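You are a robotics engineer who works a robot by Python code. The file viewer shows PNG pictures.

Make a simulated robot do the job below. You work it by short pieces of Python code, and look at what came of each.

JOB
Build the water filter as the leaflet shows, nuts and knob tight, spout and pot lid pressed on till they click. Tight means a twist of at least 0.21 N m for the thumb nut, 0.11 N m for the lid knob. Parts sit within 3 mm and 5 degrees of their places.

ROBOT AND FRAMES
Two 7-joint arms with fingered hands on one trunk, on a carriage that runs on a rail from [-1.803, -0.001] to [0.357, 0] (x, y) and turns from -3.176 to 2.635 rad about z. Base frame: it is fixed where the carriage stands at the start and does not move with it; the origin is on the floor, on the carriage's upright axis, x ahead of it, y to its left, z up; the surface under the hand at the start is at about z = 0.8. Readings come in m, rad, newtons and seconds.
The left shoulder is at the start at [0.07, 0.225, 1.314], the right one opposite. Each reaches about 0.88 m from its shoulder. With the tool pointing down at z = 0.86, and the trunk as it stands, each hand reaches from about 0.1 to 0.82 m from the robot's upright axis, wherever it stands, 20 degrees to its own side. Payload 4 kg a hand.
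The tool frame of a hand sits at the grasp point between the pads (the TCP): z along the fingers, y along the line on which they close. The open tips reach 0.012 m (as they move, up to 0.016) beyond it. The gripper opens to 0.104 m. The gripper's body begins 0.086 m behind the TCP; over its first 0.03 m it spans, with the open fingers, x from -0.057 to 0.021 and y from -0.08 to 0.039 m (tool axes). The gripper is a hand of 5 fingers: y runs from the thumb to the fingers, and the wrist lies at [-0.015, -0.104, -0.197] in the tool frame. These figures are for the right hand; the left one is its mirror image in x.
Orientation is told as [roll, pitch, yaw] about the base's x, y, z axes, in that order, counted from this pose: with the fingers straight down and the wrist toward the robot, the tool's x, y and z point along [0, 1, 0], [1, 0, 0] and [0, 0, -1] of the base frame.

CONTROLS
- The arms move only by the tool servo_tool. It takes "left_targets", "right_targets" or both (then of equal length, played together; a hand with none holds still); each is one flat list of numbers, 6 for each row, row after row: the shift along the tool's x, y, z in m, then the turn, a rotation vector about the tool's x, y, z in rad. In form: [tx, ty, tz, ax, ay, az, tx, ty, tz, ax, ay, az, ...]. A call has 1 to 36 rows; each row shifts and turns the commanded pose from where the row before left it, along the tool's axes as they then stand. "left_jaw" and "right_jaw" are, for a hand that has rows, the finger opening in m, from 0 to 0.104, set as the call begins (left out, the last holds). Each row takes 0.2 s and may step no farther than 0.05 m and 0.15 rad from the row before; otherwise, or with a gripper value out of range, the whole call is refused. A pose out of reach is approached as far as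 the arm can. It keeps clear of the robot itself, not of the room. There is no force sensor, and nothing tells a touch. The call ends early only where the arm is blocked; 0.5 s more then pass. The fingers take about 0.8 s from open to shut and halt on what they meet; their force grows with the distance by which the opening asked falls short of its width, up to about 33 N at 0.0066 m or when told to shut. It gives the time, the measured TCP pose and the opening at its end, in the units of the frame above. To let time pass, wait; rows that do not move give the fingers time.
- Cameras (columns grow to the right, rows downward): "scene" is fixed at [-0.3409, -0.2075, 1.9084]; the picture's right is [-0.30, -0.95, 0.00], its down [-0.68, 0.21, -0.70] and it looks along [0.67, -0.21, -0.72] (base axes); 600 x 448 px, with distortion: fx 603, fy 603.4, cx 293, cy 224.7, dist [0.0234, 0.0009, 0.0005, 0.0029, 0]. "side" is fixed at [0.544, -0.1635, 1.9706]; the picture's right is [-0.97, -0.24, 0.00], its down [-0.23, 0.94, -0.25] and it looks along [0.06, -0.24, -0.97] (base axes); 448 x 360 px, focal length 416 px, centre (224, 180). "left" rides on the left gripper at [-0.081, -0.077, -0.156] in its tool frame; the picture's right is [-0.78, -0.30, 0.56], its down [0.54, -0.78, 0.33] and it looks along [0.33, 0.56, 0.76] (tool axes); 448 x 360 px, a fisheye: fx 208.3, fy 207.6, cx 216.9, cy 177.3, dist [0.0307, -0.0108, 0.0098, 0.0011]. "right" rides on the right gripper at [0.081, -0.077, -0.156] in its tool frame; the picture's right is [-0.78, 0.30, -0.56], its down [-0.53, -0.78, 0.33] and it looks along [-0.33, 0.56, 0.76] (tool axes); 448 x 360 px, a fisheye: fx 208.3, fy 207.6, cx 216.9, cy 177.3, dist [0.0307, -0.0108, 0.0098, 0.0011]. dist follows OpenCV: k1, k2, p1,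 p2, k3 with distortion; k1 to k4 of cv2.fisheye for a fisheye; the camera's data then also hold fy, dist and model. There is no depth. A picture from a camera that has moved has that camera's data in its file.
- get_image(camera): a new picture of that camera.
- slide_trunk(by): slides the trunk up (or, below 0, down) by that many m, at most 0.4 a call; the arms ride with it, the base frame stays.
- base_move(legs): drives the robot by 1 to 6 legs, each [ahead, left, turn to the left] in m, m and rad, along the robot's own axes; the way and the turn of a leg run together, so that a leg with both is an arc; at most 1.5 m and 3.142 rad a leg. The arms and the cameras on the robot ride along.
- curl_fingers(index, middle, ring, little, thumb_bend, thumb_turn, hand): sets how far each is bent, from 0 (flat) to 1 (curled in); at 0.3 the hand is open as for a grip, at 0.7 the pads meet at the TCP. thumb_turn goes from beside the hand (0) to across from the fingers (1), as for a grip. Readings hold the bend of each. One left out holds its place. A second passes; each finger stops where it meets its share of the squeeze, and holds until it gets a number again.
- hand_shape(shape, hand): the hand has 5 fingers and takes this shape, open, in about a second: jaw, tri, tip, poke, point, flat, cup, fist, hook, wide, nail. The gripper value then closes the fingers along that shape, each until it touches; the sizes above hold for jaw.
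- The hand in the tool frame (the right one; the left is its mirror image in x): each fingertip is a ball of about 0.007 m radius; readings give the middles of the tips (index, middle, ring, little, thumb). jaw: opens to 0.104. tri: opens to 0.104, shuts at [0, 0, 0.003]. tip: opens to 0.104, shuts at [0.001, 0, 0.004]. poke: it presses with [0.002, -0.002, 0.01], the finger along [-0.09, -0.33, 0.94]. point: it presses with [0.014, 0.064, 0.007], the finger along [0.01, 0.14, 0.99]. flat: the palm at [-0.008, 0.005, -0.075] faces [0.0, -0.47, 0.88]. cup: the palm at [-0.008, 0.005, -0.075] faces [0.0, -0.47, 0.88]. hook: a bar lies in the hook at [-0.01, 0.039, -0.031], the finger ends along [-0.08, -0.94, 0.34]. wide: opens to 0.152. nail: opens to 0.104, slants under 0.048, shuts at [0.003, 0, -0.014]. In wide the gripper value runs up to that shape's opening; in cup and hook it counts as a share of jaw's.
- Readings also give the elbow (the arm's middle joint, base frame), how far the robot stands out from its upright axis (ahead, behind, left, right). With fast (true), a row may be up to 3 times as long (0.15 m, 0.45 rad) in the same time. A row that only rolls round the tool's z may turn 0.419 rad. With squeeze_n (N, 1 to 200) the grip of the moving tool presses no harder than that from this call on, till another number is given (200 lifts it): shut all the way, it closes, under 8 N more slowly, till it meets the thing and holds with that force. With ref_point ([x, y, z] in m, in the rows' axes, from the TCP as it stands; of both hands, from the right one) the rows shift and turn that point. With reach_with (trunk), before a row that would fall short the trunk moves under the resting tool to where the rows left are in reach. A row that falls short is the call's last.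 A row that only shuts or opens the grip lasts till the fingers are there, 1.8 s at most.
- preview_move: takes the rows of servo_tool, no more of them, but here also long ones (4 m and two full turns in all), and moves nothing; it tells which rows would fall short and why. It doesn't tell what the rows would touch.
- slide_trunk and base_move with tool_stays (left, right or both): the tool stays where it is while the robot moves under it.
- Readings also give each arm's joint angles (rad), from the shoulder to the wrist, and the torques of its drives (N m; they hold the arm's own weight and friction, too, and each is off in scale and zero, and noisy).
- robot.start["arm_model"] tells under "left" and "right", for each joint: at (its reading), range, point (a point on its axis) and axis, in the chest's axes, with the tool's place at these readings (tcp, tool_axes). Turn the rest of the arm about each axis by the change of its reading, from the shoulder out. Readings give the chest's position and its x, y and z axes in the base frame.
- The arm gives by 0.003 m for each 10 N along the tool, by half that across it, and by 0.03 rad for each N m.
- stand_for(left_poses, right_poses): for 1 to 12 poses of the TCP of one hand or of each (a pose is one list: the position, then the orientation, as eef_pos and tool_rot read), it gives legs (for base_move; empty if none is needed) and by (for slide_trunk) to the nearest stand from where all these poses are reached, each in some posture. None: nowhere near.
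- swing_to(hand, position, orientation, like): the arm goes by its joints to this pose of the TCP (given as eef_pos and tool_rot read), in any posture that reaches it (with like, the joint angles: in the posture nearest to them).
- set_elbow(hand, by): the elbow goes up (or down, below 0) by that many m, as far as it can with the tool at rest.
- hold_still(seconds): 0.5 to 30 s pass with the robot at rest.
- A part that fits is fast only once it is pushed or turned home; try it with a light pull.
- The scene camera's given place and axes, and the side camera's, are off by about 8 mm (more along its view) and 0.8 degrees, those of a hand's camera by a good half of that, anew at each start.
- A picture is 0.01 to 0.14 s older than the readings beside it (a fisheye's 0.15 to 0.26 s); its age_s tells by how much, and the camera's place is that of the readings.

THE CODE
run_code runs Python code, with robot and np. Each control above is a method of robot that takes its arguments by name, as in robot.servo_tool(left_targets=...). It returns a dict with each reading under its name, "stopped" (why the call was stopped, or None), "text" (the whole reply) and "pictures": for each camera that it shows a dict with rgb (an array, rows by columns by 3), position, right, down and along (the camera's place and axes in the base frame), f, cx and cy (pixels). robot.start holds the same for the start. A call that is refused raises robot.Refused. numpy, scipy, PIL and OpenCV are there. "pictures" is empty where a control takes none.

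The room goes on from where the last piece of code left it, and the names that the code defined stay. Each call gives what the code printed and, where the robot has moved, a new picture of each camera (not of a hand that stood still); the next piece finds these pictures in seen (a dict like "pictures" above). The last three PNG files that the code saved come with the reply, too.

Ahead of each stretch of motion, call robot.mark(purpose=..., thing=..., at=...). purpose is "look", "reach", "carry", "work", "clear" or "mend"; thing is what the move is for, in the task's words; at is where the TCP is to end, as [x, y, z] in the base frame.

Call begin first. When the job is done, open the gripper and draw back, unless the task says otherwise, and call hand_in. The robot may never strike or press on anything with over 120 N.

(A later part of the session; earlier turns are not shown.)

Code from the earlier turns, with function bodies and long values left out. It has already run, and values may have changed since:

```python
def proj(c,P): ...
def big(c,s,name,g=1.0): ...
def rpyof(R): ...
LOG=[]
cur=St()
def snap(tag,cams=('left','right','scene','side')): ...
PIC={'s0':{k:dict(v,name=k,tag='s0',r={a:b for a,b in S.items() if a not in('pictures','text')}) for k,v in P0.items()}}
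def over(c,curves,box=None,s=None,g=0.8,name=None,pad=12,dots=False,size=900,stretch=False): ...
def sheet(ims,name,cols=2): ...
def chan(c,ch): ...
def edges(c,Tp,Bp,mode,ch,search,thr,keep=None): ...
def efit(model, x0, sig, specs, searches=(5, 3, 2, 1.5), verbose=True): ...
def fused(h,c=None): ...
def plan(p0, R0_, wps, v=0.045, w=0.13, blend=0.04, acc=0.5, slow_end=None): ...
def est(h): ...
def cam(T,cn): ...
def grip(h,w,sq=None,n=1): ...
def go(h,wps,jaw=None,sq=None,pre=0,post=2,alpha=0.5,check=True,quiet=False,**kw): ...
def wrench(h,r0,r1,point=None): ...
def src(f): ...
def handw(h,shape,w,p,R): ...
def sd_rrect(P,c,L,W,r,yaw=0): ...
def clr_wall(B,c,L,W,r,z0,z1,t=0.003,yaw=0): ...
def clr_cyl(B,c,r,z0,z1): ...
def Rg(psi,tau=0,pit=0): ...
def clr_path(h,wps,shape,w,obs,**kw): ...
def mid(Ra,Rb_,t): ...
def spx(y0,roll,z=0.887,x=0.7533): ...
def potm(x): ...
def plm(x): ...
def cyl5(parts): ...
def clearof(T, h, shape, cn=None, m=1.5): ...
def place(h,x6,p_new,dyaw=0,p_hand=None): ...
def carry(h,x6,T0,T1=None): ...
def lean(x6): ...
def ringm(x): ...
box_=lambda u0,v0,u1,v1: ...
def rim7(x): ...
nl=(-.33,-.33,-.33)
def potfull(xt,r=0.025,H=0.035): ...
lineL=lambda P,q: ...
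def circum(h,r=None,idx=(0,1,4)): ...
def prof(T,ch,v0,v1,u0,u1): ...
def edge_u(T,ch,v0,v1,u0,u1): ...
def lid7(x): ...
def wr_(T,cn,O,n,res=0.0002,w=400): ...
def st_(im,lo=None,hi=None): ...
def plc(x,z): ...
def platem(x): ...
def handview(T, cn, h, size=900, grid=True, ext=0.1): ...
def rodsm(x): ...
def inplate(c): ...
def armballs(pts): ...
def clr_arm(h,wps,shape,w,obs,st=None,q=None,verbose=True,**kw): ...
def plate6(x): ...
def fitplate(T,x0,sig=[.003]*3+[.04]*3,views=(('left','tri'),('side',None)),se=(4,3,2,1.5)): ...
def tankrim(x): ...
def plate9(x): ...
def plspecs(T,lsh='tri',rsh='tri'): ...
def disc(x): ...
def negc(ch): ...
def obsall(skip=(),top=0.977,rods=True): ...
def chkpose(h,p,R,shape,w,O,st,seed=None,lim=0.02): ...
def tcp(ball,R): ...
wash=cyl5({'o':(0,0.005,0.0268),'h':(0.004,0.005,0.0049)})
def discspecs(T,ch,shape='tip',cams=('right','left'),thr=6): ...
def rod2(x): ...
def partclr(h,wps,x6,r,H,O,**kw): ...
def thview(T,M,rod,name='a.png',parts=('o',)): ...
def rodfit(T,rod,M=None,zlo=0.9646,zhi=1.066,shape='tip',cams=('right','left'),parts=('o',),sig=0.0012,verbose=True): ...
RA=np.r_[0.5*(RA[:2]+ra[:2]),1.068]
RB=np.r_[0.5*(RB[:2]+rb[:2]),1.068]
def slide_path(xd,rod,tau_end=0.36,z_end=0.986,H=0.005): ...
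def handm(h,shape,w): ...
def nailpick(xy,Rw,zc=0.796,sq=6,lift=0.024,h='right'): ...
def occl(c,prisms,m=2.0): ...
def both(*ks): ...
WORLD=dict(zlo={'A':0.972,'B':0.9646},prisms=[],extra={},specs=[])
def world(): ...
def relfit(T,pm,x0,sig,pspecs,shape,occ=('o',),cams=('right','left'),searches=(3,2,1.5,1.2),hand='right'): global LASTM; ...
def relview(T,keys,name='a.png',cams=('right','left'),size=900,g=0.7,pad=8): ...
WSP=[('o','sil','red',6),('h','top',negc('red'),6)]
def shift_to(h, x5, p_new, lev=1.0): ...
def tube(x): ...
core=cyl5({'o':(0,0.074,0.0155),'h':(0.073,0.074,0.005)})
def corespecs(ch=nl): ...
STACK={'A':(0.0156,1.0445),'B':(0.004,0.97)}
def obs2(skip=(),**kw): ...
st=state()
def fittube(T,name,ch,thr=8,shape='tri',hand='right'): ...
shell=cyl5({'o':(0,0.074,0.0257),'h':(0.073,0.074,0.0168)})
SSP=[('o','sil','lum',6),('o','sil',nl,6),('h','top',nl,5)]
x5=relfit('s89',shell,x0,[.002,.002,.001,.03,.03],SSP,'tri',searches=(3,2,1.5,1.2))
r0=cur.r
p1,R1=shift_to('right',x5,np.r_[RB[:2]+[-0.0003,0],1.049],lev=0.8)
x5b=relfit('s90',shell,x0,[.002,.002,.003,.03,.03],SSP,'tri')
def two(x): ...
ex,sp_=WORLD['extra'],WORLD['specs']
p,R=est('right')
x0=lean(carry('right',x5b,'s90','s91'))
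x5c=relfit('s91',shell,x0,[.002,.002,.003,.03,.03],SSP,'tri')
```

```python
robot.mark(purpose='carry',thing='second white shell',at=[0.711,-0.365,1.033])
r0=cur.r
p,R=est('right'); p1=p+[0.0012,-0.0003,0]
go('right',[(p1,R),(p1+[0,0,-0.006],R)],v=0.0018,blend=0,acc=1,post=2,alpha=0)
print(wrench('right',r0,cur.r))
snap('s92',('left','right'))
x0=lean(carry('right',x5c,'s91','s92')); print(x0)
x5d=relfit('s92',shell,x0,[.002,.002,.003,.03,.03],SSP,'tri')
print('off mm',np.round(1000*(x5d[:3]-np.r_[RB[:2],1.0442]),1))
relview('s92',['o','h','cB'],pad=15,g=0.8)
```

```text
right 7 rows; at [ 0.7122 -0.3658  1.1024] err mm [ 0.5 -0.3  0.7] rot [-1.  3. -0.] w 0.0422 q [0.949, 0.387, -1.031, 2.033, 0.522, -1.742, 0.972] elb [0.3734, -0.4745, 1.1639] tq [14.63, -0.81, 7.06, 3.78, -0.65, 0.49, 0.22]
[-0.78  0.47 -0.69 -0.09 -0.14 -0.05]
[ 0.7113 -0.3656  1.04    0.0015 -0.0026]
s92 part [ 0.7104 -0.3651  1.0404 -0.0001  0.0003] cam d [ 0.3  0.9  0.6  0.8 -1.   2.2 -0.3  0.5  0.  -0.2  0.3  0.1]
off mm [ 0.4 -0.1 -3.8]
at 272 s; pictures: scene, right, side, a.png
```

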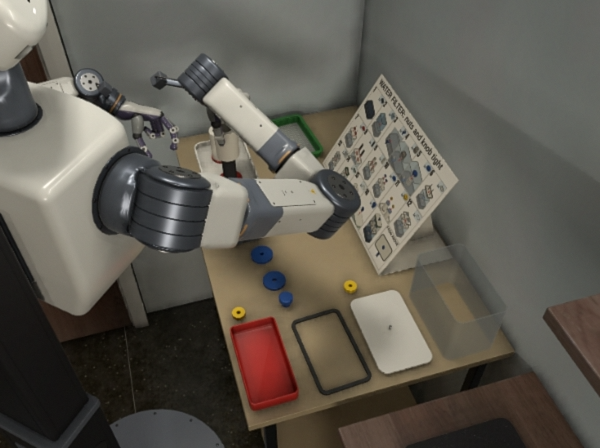

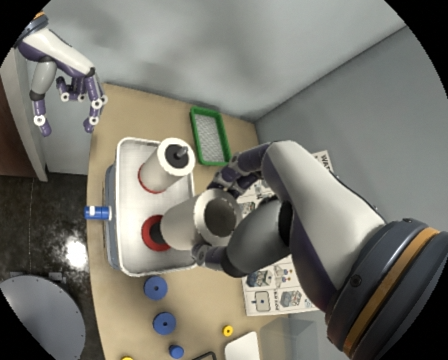

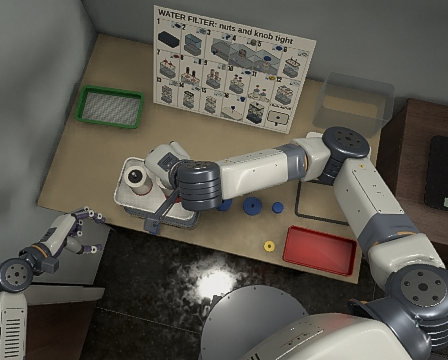

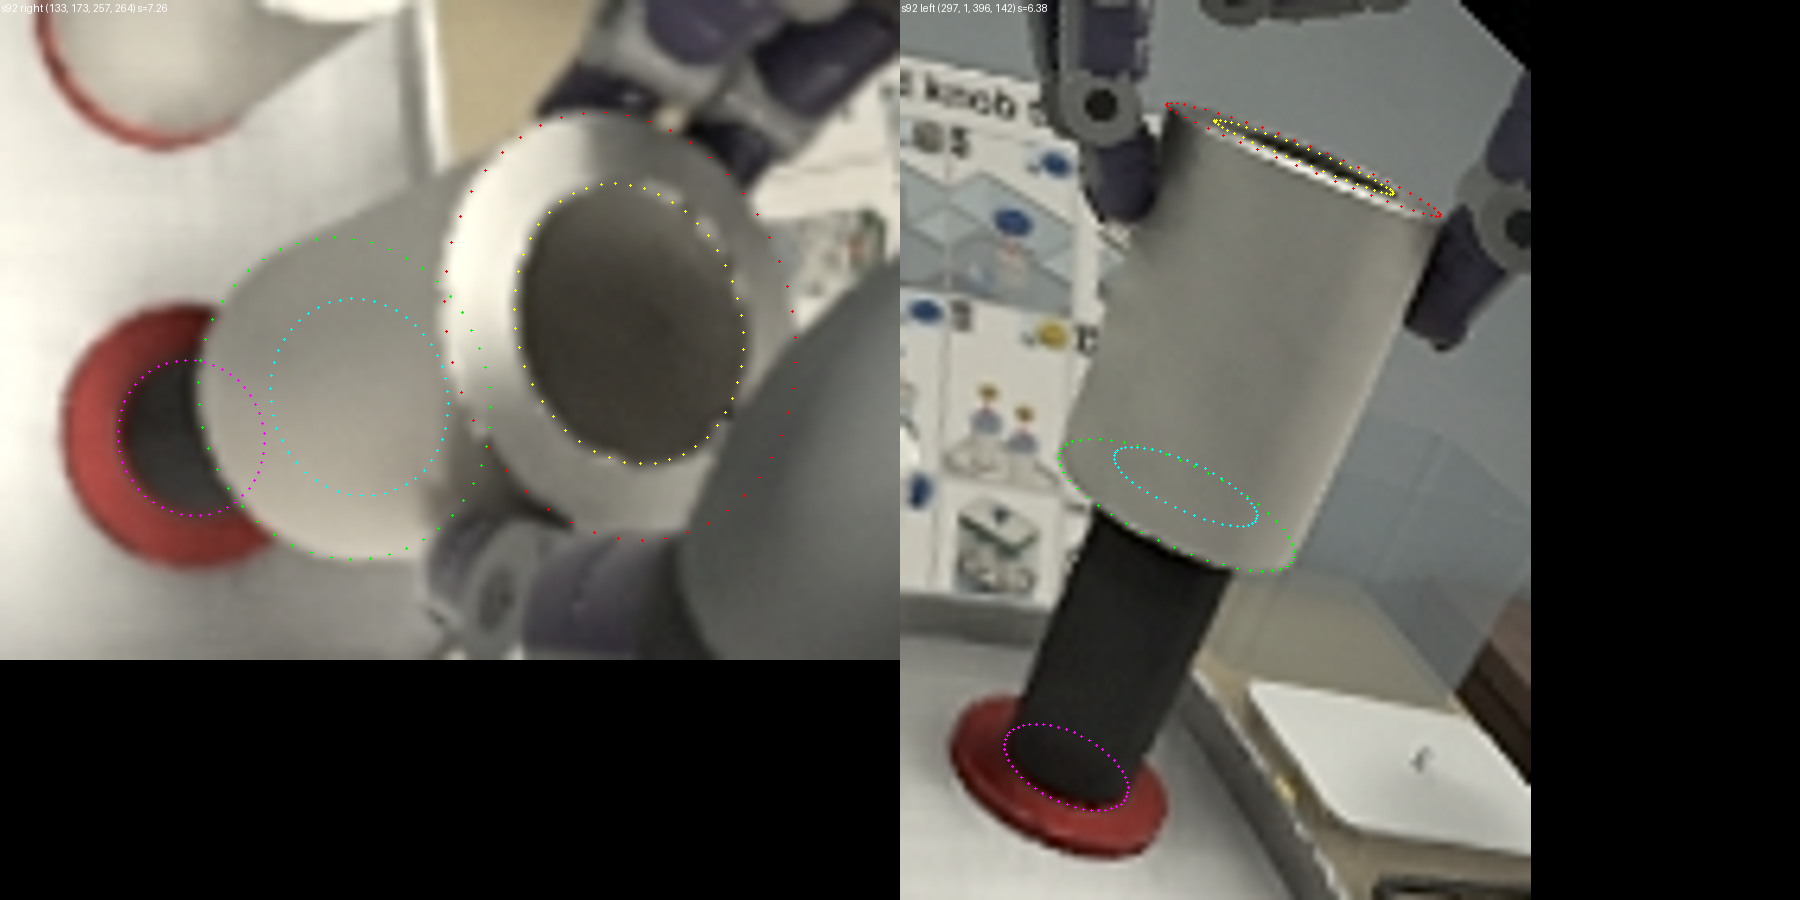

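```python
r0=cur.r
p1,R1=shift_to('right',x5d,np.r_[RB[:2],1.02],lev=0.5)
p2=p1+[0,0,0.9692-1.02]
go('right',[(p1,R1),(p2,R1)],v=0.016,blend=0.01,post=2,alpha=0,slow_end=0.25)
print(wrench('right',r0,cur.r))
snap('s93',('left','right'))
WORLD['zlo']['B']=1.046; WORLD['extra']={}; WORLD['specs']=[]
x0=lean(carry('right',x5d,'s92','s93')); print(x0)
x5e=relfit('s93',shell,x0,[.002,.002,.003,.03,.03],SSP[:2],'tri')
print('off mm',np.round(1000*(x5e[:3]-np.r_[RB[:2],0.9702]),1))
relview('s93',['o','h','rodB','rodA'],pad=15,g=0.8)
STACK['B']=(0.026,1.0445)
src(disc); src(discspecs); print(WSP); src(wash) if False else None
```

```text
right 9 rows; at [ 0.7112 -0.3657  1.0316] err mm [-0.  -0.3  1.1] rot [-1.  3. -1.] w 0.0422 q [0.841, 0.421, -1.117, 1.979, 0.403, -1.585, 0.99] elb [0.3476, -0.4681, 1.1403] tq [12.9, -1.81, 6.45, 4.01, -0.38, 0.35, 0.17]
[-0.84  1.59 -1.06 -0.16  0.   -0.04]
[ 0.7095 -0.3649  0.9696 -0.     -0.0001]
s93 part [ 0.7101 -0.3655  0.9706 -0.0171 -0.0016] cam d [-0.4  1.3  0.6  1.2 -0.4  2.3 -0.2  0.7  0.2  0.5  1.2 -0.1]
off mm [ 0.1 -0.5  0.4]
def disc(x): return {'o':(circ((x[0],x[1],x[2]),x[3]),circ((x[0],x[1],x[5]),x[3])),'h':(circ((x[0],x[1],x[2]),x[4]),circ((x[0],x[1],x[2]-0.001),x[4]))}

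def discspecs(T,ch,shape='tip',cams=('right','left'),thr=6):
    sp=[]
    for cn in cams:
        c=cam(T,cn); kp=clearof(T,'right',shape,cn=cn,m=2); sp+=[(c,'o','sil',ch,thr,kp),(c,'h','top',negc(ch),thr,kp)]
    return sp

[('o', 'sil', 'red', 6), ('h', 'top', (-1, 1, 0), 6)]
at 274 s; pictures: scene, right, side, a.png
```

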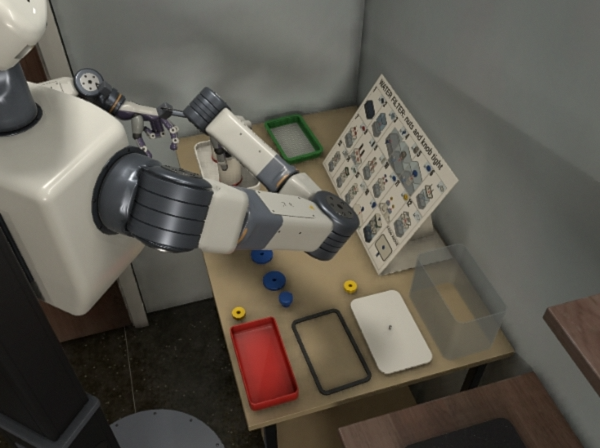

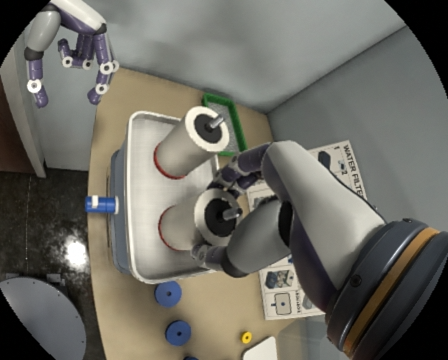

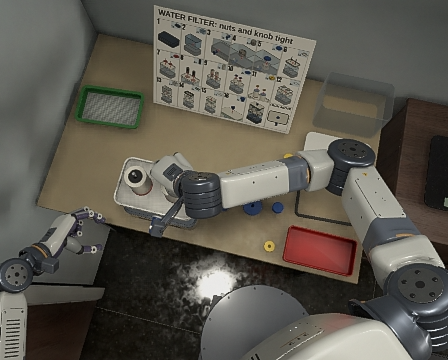

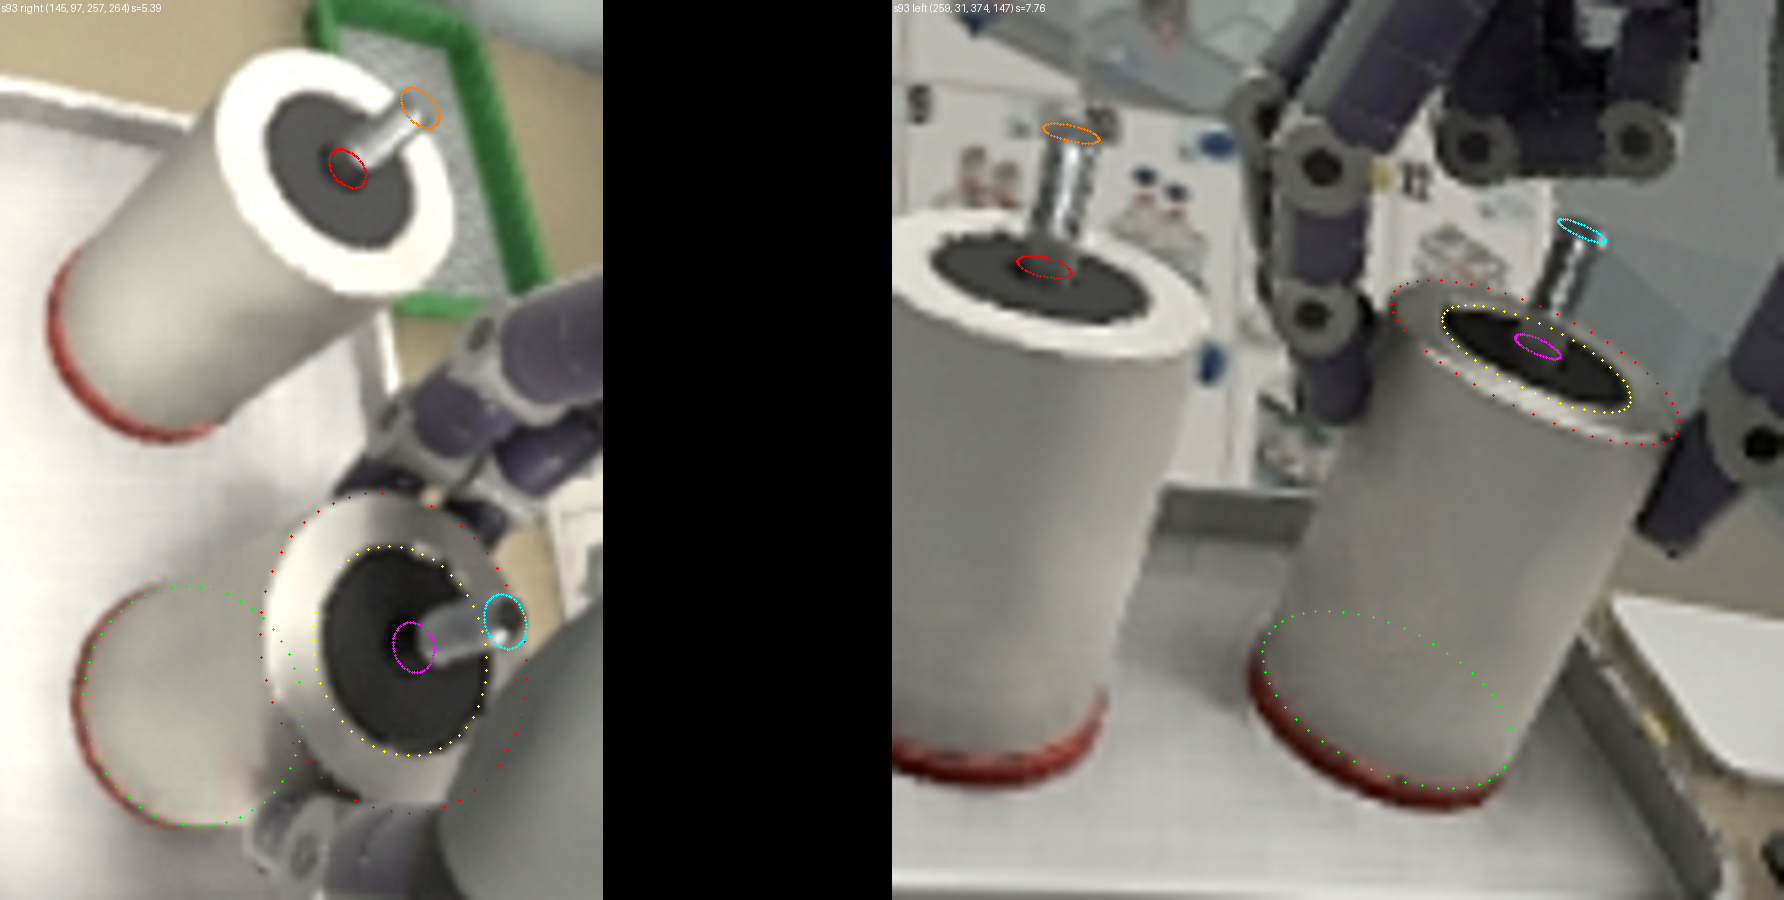

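```python
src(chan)
blue=(-1,0,1)
CAP={}
ims=[]
for n,xy in (('B1',(0.5988,-0.4036)),('B2',(0.5127,-0.4107))):
    sp=[]
    for T in ('s77','s78','s87','s88'):
        c=cam(T,'right'); sp+=[(c,'o','sil',blue,10),(c,'h','top',negc(blue),6)]
    x=efit(disc,[*xy,0.8072,0.0268,0.005,0.8005],[.002,.002,.002,.001,.001,.0003],sp); CAP[n]=x
    M=disc(x); ims+=[over(cam(T,'right'),list(M['o'])+[M['h'][0]],size=450,pad=6) for T in ('s77','s78','s87','s88')]
sheet(ims,'a.png',cols=4)
for h,tgt,(pm,Rm),r in LOG:
    if h=='right' and r['right_shape']=='nail' and pm[2]<0.86: print(r['time_s'],np.round(tgt[0],4),np.round(pm,4),r['right_gripper_width'],r['right_fingertips'][0],r['right_fingertips'][4],np.round(rpyof(Rm),2))
```

```text
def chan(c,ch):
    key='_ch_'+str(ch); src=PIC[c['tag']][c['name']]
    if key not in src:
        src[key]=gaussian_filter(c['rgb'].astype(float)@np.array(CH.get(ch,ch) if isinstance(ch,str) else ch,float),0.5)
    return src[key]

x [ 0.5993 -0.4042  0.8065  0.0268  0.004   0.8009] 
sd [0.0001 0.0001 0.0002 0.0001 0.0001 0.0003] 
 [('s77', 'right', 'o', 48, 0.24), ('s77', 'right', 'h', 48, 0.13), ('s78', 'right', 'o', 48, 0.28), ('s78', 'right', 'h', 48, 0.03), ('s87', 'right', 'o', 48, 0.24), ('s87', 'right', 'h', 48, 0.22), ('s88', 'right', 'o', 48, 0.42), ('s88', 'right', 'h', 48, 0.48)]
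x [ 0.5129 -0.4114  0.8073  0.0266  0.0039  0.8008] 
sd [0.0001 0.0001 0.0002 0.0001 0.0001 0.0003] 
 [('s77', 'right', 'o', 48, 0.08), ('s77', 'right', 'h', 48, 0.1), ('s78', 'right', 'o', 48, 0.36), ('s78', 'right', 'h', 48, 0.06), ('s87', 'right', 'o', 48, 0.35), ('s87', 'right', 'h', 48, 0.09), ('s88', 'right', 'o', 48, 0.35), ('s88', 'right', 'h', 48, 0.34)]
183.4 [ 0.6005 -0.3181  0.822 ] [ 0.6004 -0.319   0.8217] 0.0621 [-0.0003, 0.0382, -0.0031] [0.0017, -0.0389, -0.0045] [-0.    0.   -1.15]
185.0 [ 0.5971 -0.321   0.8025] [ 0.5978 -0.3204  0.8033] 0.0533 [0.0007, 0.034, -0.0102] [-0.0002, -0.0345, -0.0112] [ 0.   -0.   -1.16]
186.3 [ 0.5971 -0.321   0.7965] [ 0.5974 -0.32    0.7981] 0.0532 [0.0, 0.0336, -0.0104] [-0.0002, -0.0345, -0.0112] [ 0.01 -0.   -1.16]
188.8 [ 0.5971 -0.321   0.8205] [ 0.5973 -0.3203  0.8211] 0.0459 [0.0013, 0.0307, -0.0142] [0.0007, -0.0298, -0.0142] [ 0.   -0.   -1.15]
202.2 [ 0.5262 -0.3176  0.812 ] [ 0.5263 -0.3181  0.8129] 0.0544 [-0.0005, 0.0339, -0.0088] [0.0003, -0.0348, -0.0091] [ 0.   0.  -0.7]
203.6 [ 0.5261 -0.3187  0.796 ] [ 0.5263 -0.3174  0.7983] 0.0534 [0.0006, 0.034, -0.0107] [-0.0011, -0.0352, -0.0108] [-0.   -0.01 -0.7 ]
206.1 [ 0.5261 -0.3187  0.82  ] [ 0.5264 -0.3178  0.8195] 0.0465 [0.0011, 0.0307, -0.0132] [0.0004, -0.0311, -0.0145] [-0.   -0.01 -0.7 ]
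at 274 s; pictures: a.png
```

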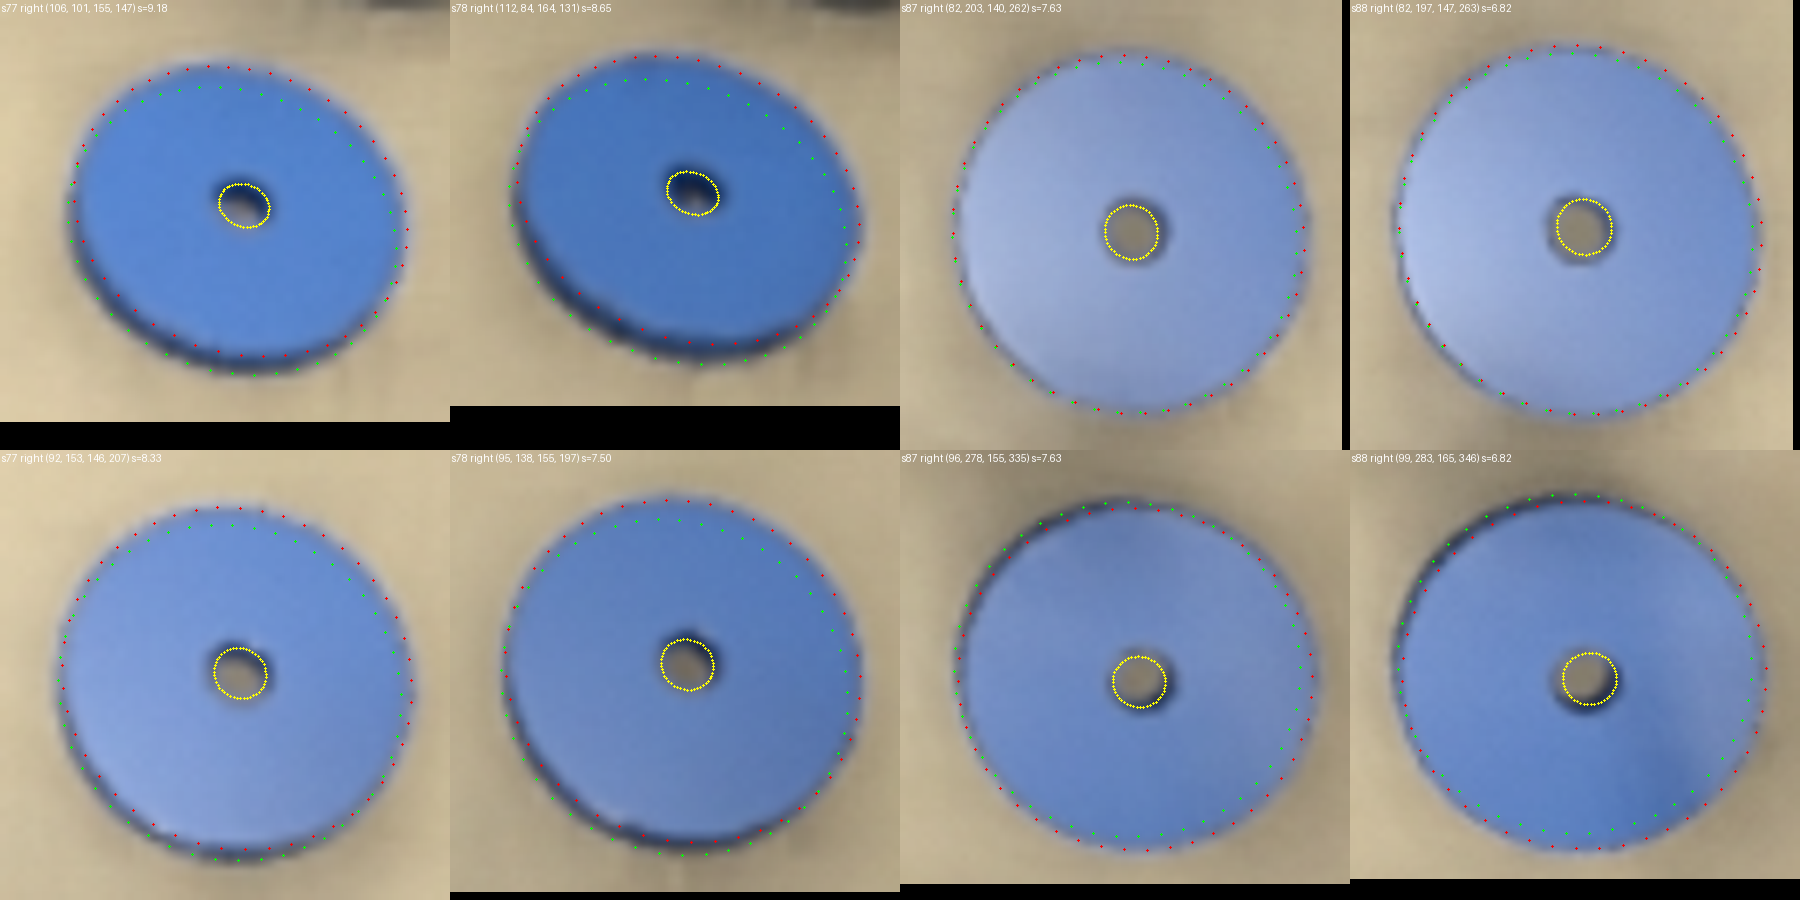

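```python
for psi in (-1.2,-0.9,-0.6,-0.3,0.0):
    print(psi)
    for n in ('B1','B2'):
        print('  ',n,chkpose('right',np.r_[CAP[n][:2],0.798],Rg(psi),'nail',0.056,obs2((n,'table')),st,lim=0.03))
    print('   hov',chkpose('right',np.r_[CAP['B1'][:2],0.83],Rg(psi),'nail',0.104,obs2(('B1','table')),st,lim=0.03))
    print('   A',chkpose('right',np.r_[RA[:2],1.040],Rg(psi),'nail',0.062,obs2(('stA',)),st,lim=0.03))
    print('   B',chkpose('right',np.r_[RB[:2],1.040],Rg(psi),'nail',0.062,obs2(('stB',)),st,lim=0.03))
```

```text
-1.2
   B1 ('ik 0.000', array([ 0.35,  0.46, -1.12,  1.68, -0.13, -1.41,  1.58]), array([ 0.24, -0.39,  1.06]), {'stand': (0.026, 54), 'asm': (-0.007, 75), 'floor': (-0.007, 75)})
   B2 ('ik 0.000', array([ 0.22,  0.68, -1.12,  1.88, -0.16, -1.37,  1.65]), array([ 0.16, -0.41,  1.08]), {'K': (0.016, 34)})
   hov ('ik 0.000', array([ 0.37,  0.49, -1.11,  1.78, -0.1 , -1.49,  1.56]), array([ 0.24, -0.4 ,  1.06]), {'asm': (-0.004, 75), 'floor': (0.005, 75)})
   A ('ik 0.000', array([ 0.93,  0.03, -1.1 ,  1.51,  0.19, -1.87,  1.44]), array([ 0.46, -0.4 ,  1.15]), {'rodA': (0.004, 14)})
   B ('ik 0.000', array([ 1.04,  0.29, -1.33,  1.87,  0.44, -1.94,  1.72]), array([ 0.41, -0.47,  1.18]), {'rodB': (0.004, 14)})
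-0.9
   B1 ('ik 0.000', array([ 0.37,  0.56, -1.16,  1.73, -0.08, -1.2 ,  1.38]), array([ 0.22, -0.41,  1.07]), {'stand': (0.016, 1), 'asm': (0.018, 1), 'floor': (0.018, 1)})
   B2 ('ik 0.000', array([ 0.23,  0.78, -1.15,  1.9 , -0.14, -1.14,  1.46]), array([ 0.15, -0.42,  1.1 ]), {'K': (0.021, 35)})
   hov ('ik 0.000', array([ 0.39,  0.59, -1.15,  1.83, -0.03, -1.27,  1.36]), array([ 0.22, -0.42,  1.08]), {'stand': (0.027, 8), 'asm': (0.017, 1), 'floor': (0.017, 1)})
   A ('ik 0.000', array([ 0.94,  0.13, -1.13,  1.61,  0.29, -1.7 ,  1.24]), array([ 0.44, -0.42,  1.15]), {'rodA': (0.004, 14)})
   B ('ik 0.000', array([ 0.84,  0.32, -1.12,  1.94,  0.29, -1.82,  1.29]), array([ 0.37, -0.45,  1.13]), {'rodB': (0.004, 14)})
-0.6
   B1 ('ik 0.000', array([ 0.4 ,  0.65, -1.19,  1.74,  0.03, -0.97,  1.13]), array([ 0.21, -0.43,  1.09]), {'stand': (0.003, 3), 'asm': (0.006, 2), 'floor': (0.006, 2), 'B2': (0.02, 63)})
   B2 ('ik 0.000', array([ 0.26,  0.86, -1.17,  1.9 , -0.06, -0.89,  1.23]), array([ 0.13, -0.44,  1.12]), {'B1': (0.023, 6), 'K': (0.02, 65)})
   hov ('ik 0.000', array([ 0.42,  0.68, -1.18,  1.84,  0.07, -1.04,  1.11]), array([ 0.2 , -0.44,  1.1 ]), {'stand': (0.009, 7), 'asm': (0.002, 2), 'floor': (0.002, 2), 'B2': (0.028, 60)})
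   A ('ik 0.000', array([ 0.96,  0.22, -1.14,  1.66,  0.42, -1.51,  1.01]), array([ 0.42, -0.44,  1.16]), {'rodA': (0.004, 14), 'stB': (0.016, 63)})
   B ('ik 0.000', array([ 0.86,  0.42, -1.13,  1.99,  0.42, -1.6 ,  1.06]), array([ 0.35, -0.47,  1.15]), {'rodB': (0.004, 14), 'stA': (0.021, 6)})
-0.3
   B1 ('ik 0.000', array([ 0.46,  0.71, -1.23,  1.72,  0.22, -0.75,  0.82]), array([ 0.2 , -0.45,  1.11]), {'stand': (-0.009, 3), 'asm': (-0.002, 2), 'floor': (-0.002, 2), 'B2': (0.004, 63)})
   B2 ('ik 0.000', array([ 0.32,  0.93, -1.21,  1.87,  0.12, -0.65,  0.91]), array([ 0.13, -0.45,  1.14]), {'B1': (0.012, 6), 'K': (0.003, 65)})
   hov ('ik 0.000', array([ 0.48,  0.75, -1.22,  1.82,  0.26, -0.82,  0.8 ]), array([ 0.2 , -0.46,  1.12]), {'stand': (-0.008, 6), 'asm': (-0.009, 3), 'floor': (-0.009, 2), 'B2': (0.016, 60)})
   A ('ik 0.000', array([ 0.98,  0.3 , -1.15,  1.66,  0.59, -1.33,  0.73]), array([ 0.4 , -0.46,  1.17]), {'rodA': (0.004, 14), 'rodB': (0.019, 63), 'stB': (0.003, 63)})
   B ('ik 0.000', array([ 0.89,  0.51, -1.12,  1.98,  0.58, -1.39,  0.79]), array([ 0.33, -0.49,  1.16]), {'rodA': (0.02, 3), 'rodB': (0.004, 14), 'stA': (0.012, 6)})
0.0
   B1 ('ik 0.000', array([ 0.57,  0.76, -1.34,  1.66,  0.53, -0.57,  0.4 ]), array([ 0.21, -0.47,  1.13]), {'stand': (-0.009, 3), 'asm': (-0.003, 2), 'floor': (-0.003, 2), 'B2': (-0.003, 63)})
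   B2 ('ik 0.000', array([ 0.46,  0.97, -1.33,  1.81,  0.45, -0.46,  0.46]), array([ 0.14, -0.47,  1.16]), {'B1': (0.006, 6), 'K': (-0.009, 63)})
   hov ('ik 0.000', array([ 0.59,  0.8 , -1.3 ,  1.76,  0.57, -0.64,  0.4 ]), array([ 0.2 , -0.48,  1.14]), {'stand': (-0.008, 6), 'asm': (-0.004, 2), 'floor': (-0.009, 2), 'B2': (0.014, 60)})
   A ('ik 0.000', array([ 1.02,  0.35, -1.16,  1.62,  0.82, -1.17,  0.39]), array([ 0.39, -0.48,  1.18]), {'rodA': (0.004, 14), 'rodB': (0.011, 63), 'stB': (0.001, 62)})
   B ('ik 0.000', array([ 0.93,  0.57, -1.13,  1.94,  0.8 , -1.21,  0.46]), array([ 0.31, -0.5 ,  1.17]), {'rodA': (0.016, 5), 'rodB': (0.004, 14), 'stA': (0.009, 7)})
at 274 s; pictures: none, as the robot has not moved
```

```python
p,R=est('right'); O=obs2(('table',))
Rw=Rg(-0.88); b1=CAP['B1'][:2]
wps=[(np.r_[p[:2],1.105],R),(np.r_[0.63,-0.41,1.10],mid(R,Rw,0.7)),(np.r_[b1+[-0.025,-0.01],0.99],Rw),(np.r_[b1+[-0.012,-0.004],0.87],Rw),(np.r_[b1,0.825],Rw)]
q=clr_arm('right',wps,'tri',0.064,O,blend=0.035)
print(chkpose('right',np.r_[b1,0.825],Rw,'nail',0.104,O,st,lim=0.03))
for z in (0.80,0.82,0.84,0.86,0.9): print(z,chkpose('right',np.r_[b1,z],Rw,'nail',0.055,O,st,lim=0.04)[3])
```

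```text
right ikerr 0.000 qend [ 0.32  0.57 -1.06  1.82 -0.06 -1.25  1.27] q6 max 1.65 q4 max 2.27 elb [ 0.21 -0.4   1.07] {'stand': (0.013, 3, array([ 0.599, -0.404,  0.825])), 'asm': (0.015, 2, array([ 0.599, -0.404,  0.825])), 'floor': (0.015, 2, array([ 0.599, -0.404,  0.825])), 'rodA': (0.025, 3, array([ 0.711, -0.365,  1.04 ])), 'rodB': (0.017, 23, array([ 0.711, -0.365,  1.04 ])), 'B1': (0.012, 60, array([ 0.599, -0.404,  0.825])), 'stA': (0.012, 6, array([ 0.711, -0.365,  1.04 ])), 'stB': (0.006, 60, array([ 0.711, -0.365,  1.04 ]))}
('ik 0.000', array([ 0.39,  0.6 , -1.16,  1.81, -0.04, -1.25,  1.35]), array([ 0.22, -0.42,  1.08]), {'stand': (0.023, 2), 'asm': (0.016, 1), 'floor': (0.016, 1), 'B1': (0.029, 60)})
0.8 {'stand': (0.015, 1), 'asm': (0.018, 1), 'floor': (0.018, 1), 'B1': (0.001, 60), 'B2': (0.036, 62)}
0.82 {'stand': (0.019, 2), 'asm': (0.018, 1), 'floor': (0.018, 1), 'B1': (0.016, 60)}
0.84 {'stand': (0.023, 6), 'asm': (0.018, 1), 'floor': (0.018, 1), 'B1': (0.035, 60)}
0.86 {'stand': (0.028, 7), 'asm': (0.018, 1), 'floor': (0.018, 1)}
0.9 {'asm': (0.018, 1), 'floor': (0.018, 1)}
at 274 s; pictures: none, as the robot has not moved
```

```python
Rw=Rg(-0.95)
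wps=[(np.r_[p[:2],1.105],R),(np.r_[0.63,-0.41,1.10],mid(R,Rw,0.7)),(np.r_[b1+[-0.025,-0.01],0.99],Rw),(np.r_[b1+[-0.012,-0.004],0.87],Rw),(np.r_[b1,0.825],Rw)]
q=clr_arm('right',wps,'tri',0.064,O,blend=0.035)
for z in (0.80,0.825,0.86): print(z,chkpose('right',np.r_[b1,z],Rw,'nail',0.055,O,st,lim=0.04)[3])
ps=plan(p,R,wps,blend=0.035); cam_clr=min(O['asm'](handw('right','tri',0.064,*a)).min() for a in ps); assert cam_clr>0.014
robot.mark(purpose='clear',thing='second white shell',at=[0.711,-0.365,1.10])
grip('right',0.064,n=1)
robot.mark(purpose='reach',thing='first blue cap',at=[float(b1[0]),float(b1[1]),0.798])
go('right',wps,blend=0.035,post=0,alpha=0.3,v=0.048,slow_end=0.3)
cur.r=robot.hand_shape(shape='nail',hand='right')
snap('s94')
x=efit(disc,CAP['B1'],[.002,.002,.0002,.0003,.0003,.0002],discspecs('s94',blue,shape='nail',cams=('right',),thr=8)); b1=x[:2]
M=disc(x); over(cam('s94','right'),list(M['o'])+[M['h'][0]],pad=40,name='a.png'); print(fused('right'))
```

```text
right ikerr 0.000 qend [ 0.31  0.54 -1.04  1.81 -0.09 -1.3   1.31] q6 max 1.67 q4 max 2.26 elb [ 0.22 -0.4   1.06] {'stand': (0.017, 2, array([ 0.599, -0.404,  0.825])), 'asm': (0.018, 2, array([ 0.599, -0.404,  0.825])), 'floor': (0.018, 2, array([ 0.599, -0.404,  0.825])), 'rodA': (0.025, 3, array([ 0.711, -0.365,  1.04 ])), 'rodB': (0.017, 24, array([ 0.711, -0.365,  1.04 ])), 'B1': (0.012, 60, array([ 0.599, -0.404,  0.825])), 'stA': (0.012, 6, array([ 0.711, -0.365,  1.04 ])), 'stB': (0.006, 60, array([ 0.711, -0.365,  1.04 ]))}
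0.8 {'stand': (0.017, 1), 'asm': (0.02, 1), 'floor': (0.02, 1), 'B1': (0.001, 60), 'B2': (0.039, 62)}
0.825 {'stand': (0.024, 3), 'asm': (0.02, 1), 'floor': (0.02, 1), 'B1': (0.021, 60)}
0.86 {'stand': (0.031, 7), 'asm': (0.02, 1), 'floor': (0.02, 1)}
right grip w 0.0658 tips [[0.0087, 0.0389, 0.0044], [-0.0096, 0.0392, 0.0037], [-0.0249, -0.0082, -0.0578], [-0.0361, -0.0081, -0.0633], [0.0003, -0.0403, 0.0026]] bend [0.45, 0.45, 0.97, 0.97, 0.44, 1.0] pos [0.7117, -0.3654, 1.0325] None
right 12 rows; at [ 0.5994 -0.4053  0.8253] err mm [ 0.1 -1.1  0.3] rot [-5.  1. -5.] w 0.0658 q [0.422, 0.593, -1.197, 1.819, -0.038, -1.312, 1.436] elb [0.2286, -0.4244, 1.0813] tq [8.68, 1.57, 5.38, 5.9, -0.77, 0.15, 0.28]
x [ 0.599  -0.4044  0.8065  0.0267  0.0043  0.801 ] 
sd [0.0001 0.0002 0.0002 0.0001 0.0001 0.0002] 
 [('s94', 'right', 'o', 48, 0.1), ('s94', 'right', 'h', 44, 0.07)]
(array([ 0.5993, -0.4053,  0.8256]), array([[ 0.8169,  0.5768, -0.0006],
       [ 0.5768, -0.8169, -0.0047],
       [-0.0032,  0.0035, -1.    ]]))
at 282 s; pictures: scene, right, side, a.png
```

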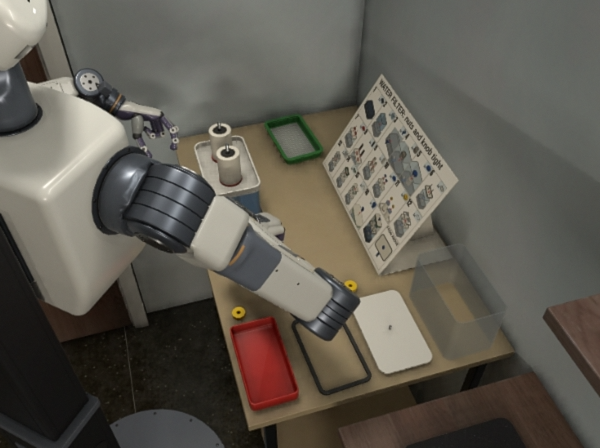

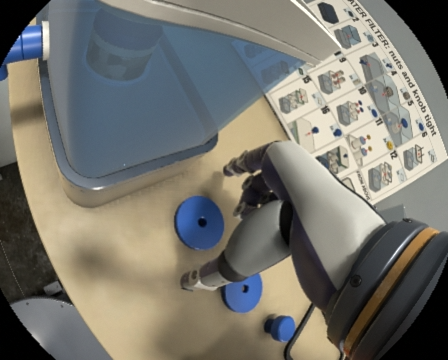

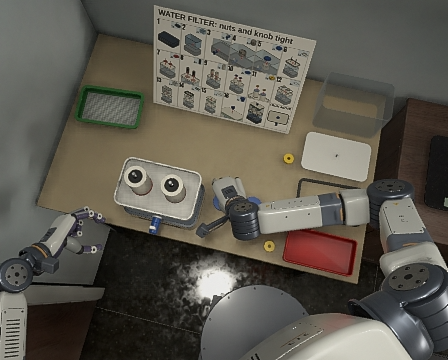

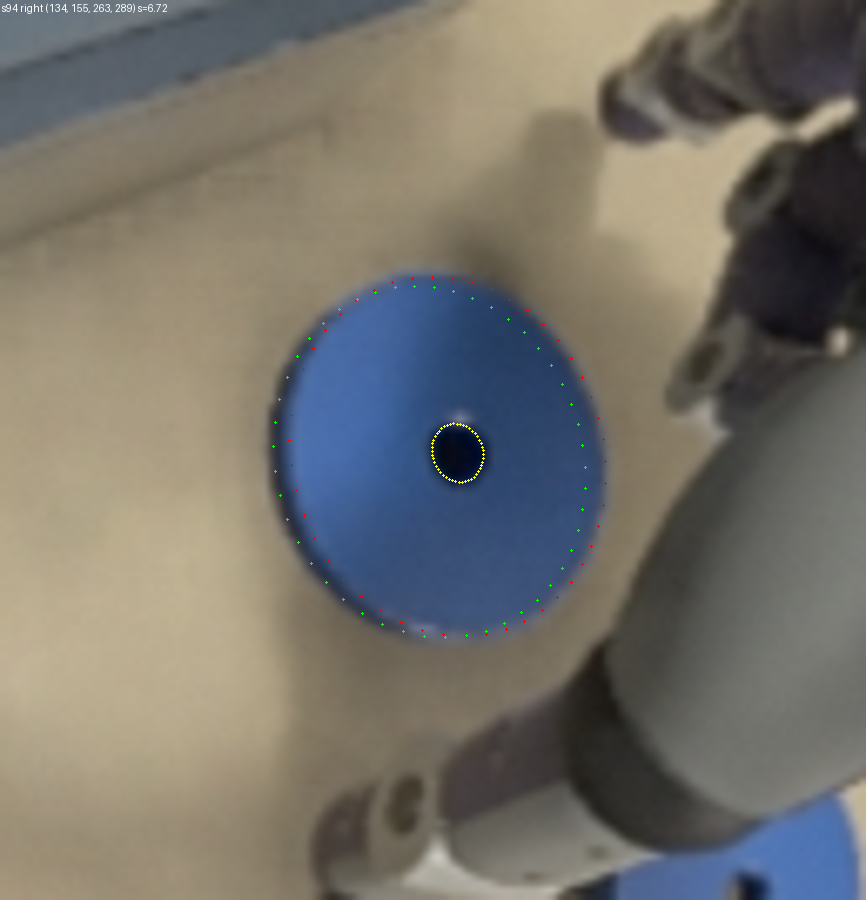

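```python
go('right',[(np.r_[b1,0.810],Rw)],jaw=0.055,v=0.006,post=1,alpha=0.5)
print(cur.r['right_fingertips'])
pm,Rm=nailpick(b1,Rw,zc=0.796,sq=6)
snap('s95',('right',))
robot.mark(purpose='carry',thing='first blue cap',at=[0.796,-0.366,1.043])
p,R=est('right')
go('right',[(p+[0,0,0.024],R)],v=0.008,acc=1,post=2,alpha=0)
snap('s96',('right',))
cap=cyl5({'o':(0,0.006,0.0267),'h':(0.005,0.006,0.0044)})
def fitheld(T,model,x0,ch,shape='nail',sig=[.002,.002,.001,.15,.15],thr=8):
    c=cam(T,'right'); kh=clearof(T,'right',shape,m=2)
    x=efit(model,x0,sig,[(c,'o','sil',ch,thr,kh),(c,'h','top',negc(ch),thr-2,kh)])
    M=model(x); return x,over(c,list(M['o'])+[M['h'][0]],pad=25)
pm,Rm=fused('right')
xh,im=fitheld('s96',cap,np.r_[pm[:2],pm[2]+0.004,0,0],blue); im.save('a.png'); print(cur.r['right_fingertips'],pm)
```

```text
right 5 rows; at [ 0.5988 -0.4044  0.8112] err mm [-0.2 -0.   1.2] rot [-4.  1. -5.] w 0.0389 q [0.408, 0.579, -1.201, 1.775, -0.061, -1.278, 1.449] elb [0.2283, -0.42, 1.076] tq [9.4, 1.27, 5.37, 5.68, -0.73, 0.12, 0.26]
[[0.0003, 0.024, -0.0099], [-0.009, -0.005, -0.0513], [-0.0251, -0.0065, -0.0588], [-0.0358, -0.0075, -0.0645], [0.0006, -0.025, -0.0091]]
right 5 rows; at [ 0.5985 -0.4036  0.7992] err mm [-0.5  1.1  3.2] rot [ 3. -4.  3.] w 0.0544 q [0.398, 0.572, -1.203, 1.735, -0.07, -1.232, 1.452] elb [0.2295, -0.4178, 1.0728] tq [6.42, 1.36, 3.92, 3.48, -0.02, 0.13, 0.12]
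[ 1.32 -0.29 -8.18  0.06  0.11  0.09]
right grip w 0.0508 tips [[0.0014, 0.0305, -0.0123], [-0.0095, -0.0037, -0.0531], [-0.025, -0.0076, -0.0608], [-0.0353, -0.0078, -0.0662], [0.0003, -0.0323, -0.0126]] bend [0.59, 0.97, 0.99, 1.0, 0.38, 1.0] pos [0.5997, -0.4041, 0.7944] None
right 5 rows; at [ 0.5995 -0.4063  0.82  ] err mm [ 0.6 -1.6  0. ] rot [ 1. -1.  3.] w 0.0505 q [0.422, 0.597, -1.203, 1.805, -0.035, -1.286, 1.44] elb [0.2249, -0.4273, 1.0787] tq [9.59, 1.31, 5.32, 5.58, -0.66, 0.23, 0.26]
x [ 0.5993 -0.4039  0.8233  0.3364 -0.0007] 
sd [0.0002 0.0007 0.0008 0.0196 0.0223] 
 [('s96', 'right', 'o', 24, 0.38), ('s96', 'right', 'h', 48, 0.27)]
[[0.0014, 0.0305, -0.0123], [-0.0092, -0.0022, -0.0591], [-0.0251, -0.0043, -0.0661], [-0.0371, -0.0045, -0.0714], [0.0003, -0.0319, -0.0121]] [ 0.5995 -0.4063  0.82  ]
at 290 s; pictures: scene, right, side, a.png
```

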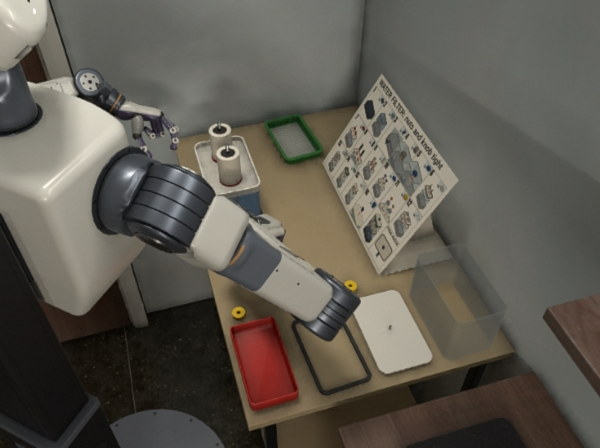

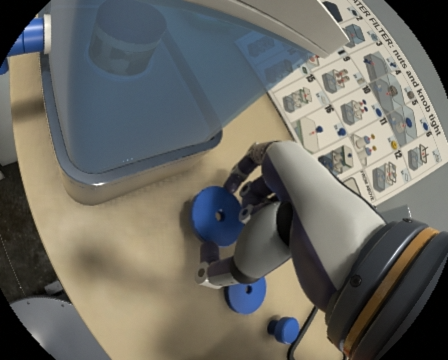

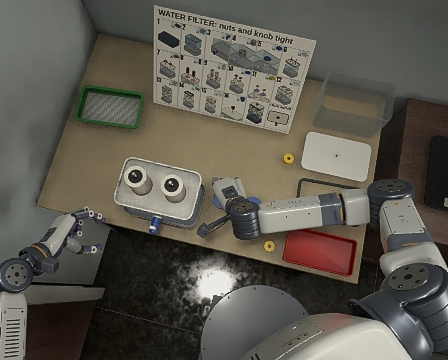

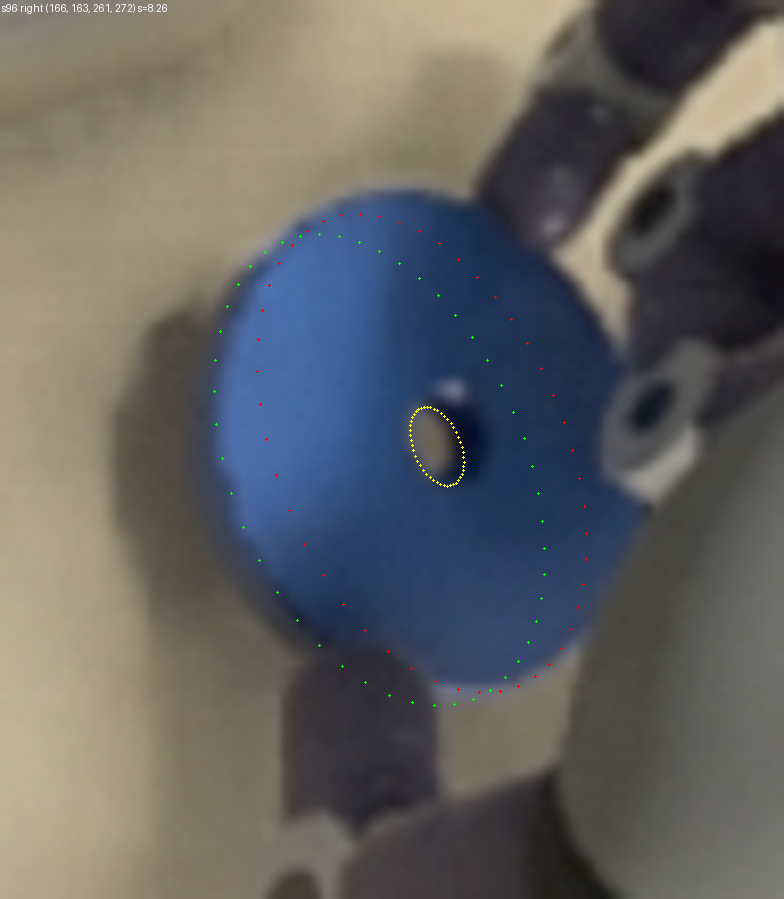

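```python
def fitheld2(T,model,p0,ch,shape='nail',thr=8,tilts=(-0.45,-0.3,-0.15,0,0.15,0.3)):
    c=cam(T,'right'); kh=clearof(T,'right',shape,m=2); pm,Rm=fused('right',PIC[T]['right']); best=None
    for t in tilts:
        a=t*Rm[:,1]; x0=np.r_[p0,a[:2]]; sp=[(c,'o','sil',ch,thr,kh),(c,'h','top',nl,4,kh)]
        x=efit(model,x0,[.002,.002,.001,.08,.08],sp[:1],searches=(8,5,3,2,1.5),verbose=False)
        M=model(x); e=edges(c,*M['o'],'sil',ch,1.5,thr,kh); i,w_,q,nn=e; r=np.abs(np.sum((proj(c,(1-w_)*M['o'][0][i]+w_*M['o'][1][i])-q)*nn,1)); sc=(r<0.6).sum()
        print(t,x,sc,len(r))
        if best is None or sc>best[0]: best=(sc,x)
    x=best[1]; M=model(x); return x,over(c,list(M['o'])+[M['h'][0]],pad=25)
xh,im=fitheld2('s96',cap,np.r_[pm[:2],pm[2]+0.005],blue); im.save('a.png')
big(cam('s95','right'),3,'b.png',g=0.7)
```

```text
-0.45 [ 0.5993 -0.4106  0.8261 -0.2316  0.2985] 14 24
-0.3 [ 0.5994 -0.4097  0.8257 -0.0997  0.1756] 17 24
-0.15 [ 0.5999 -0.4076  0.8252  0.0773  0.0044] 21 25
0 [ 0.6    -0.4073  0.8252  0.0963 -0.0181] 23 25
0.15 [ 0.6001 -0.407   0.8252  0.11   -0.0355] 25 27
0.3 [ 0.6001 -0.4066  0.8254  0.1248 -0.0485] 25 28
at 290 s; pictures: a.png, b.png
```

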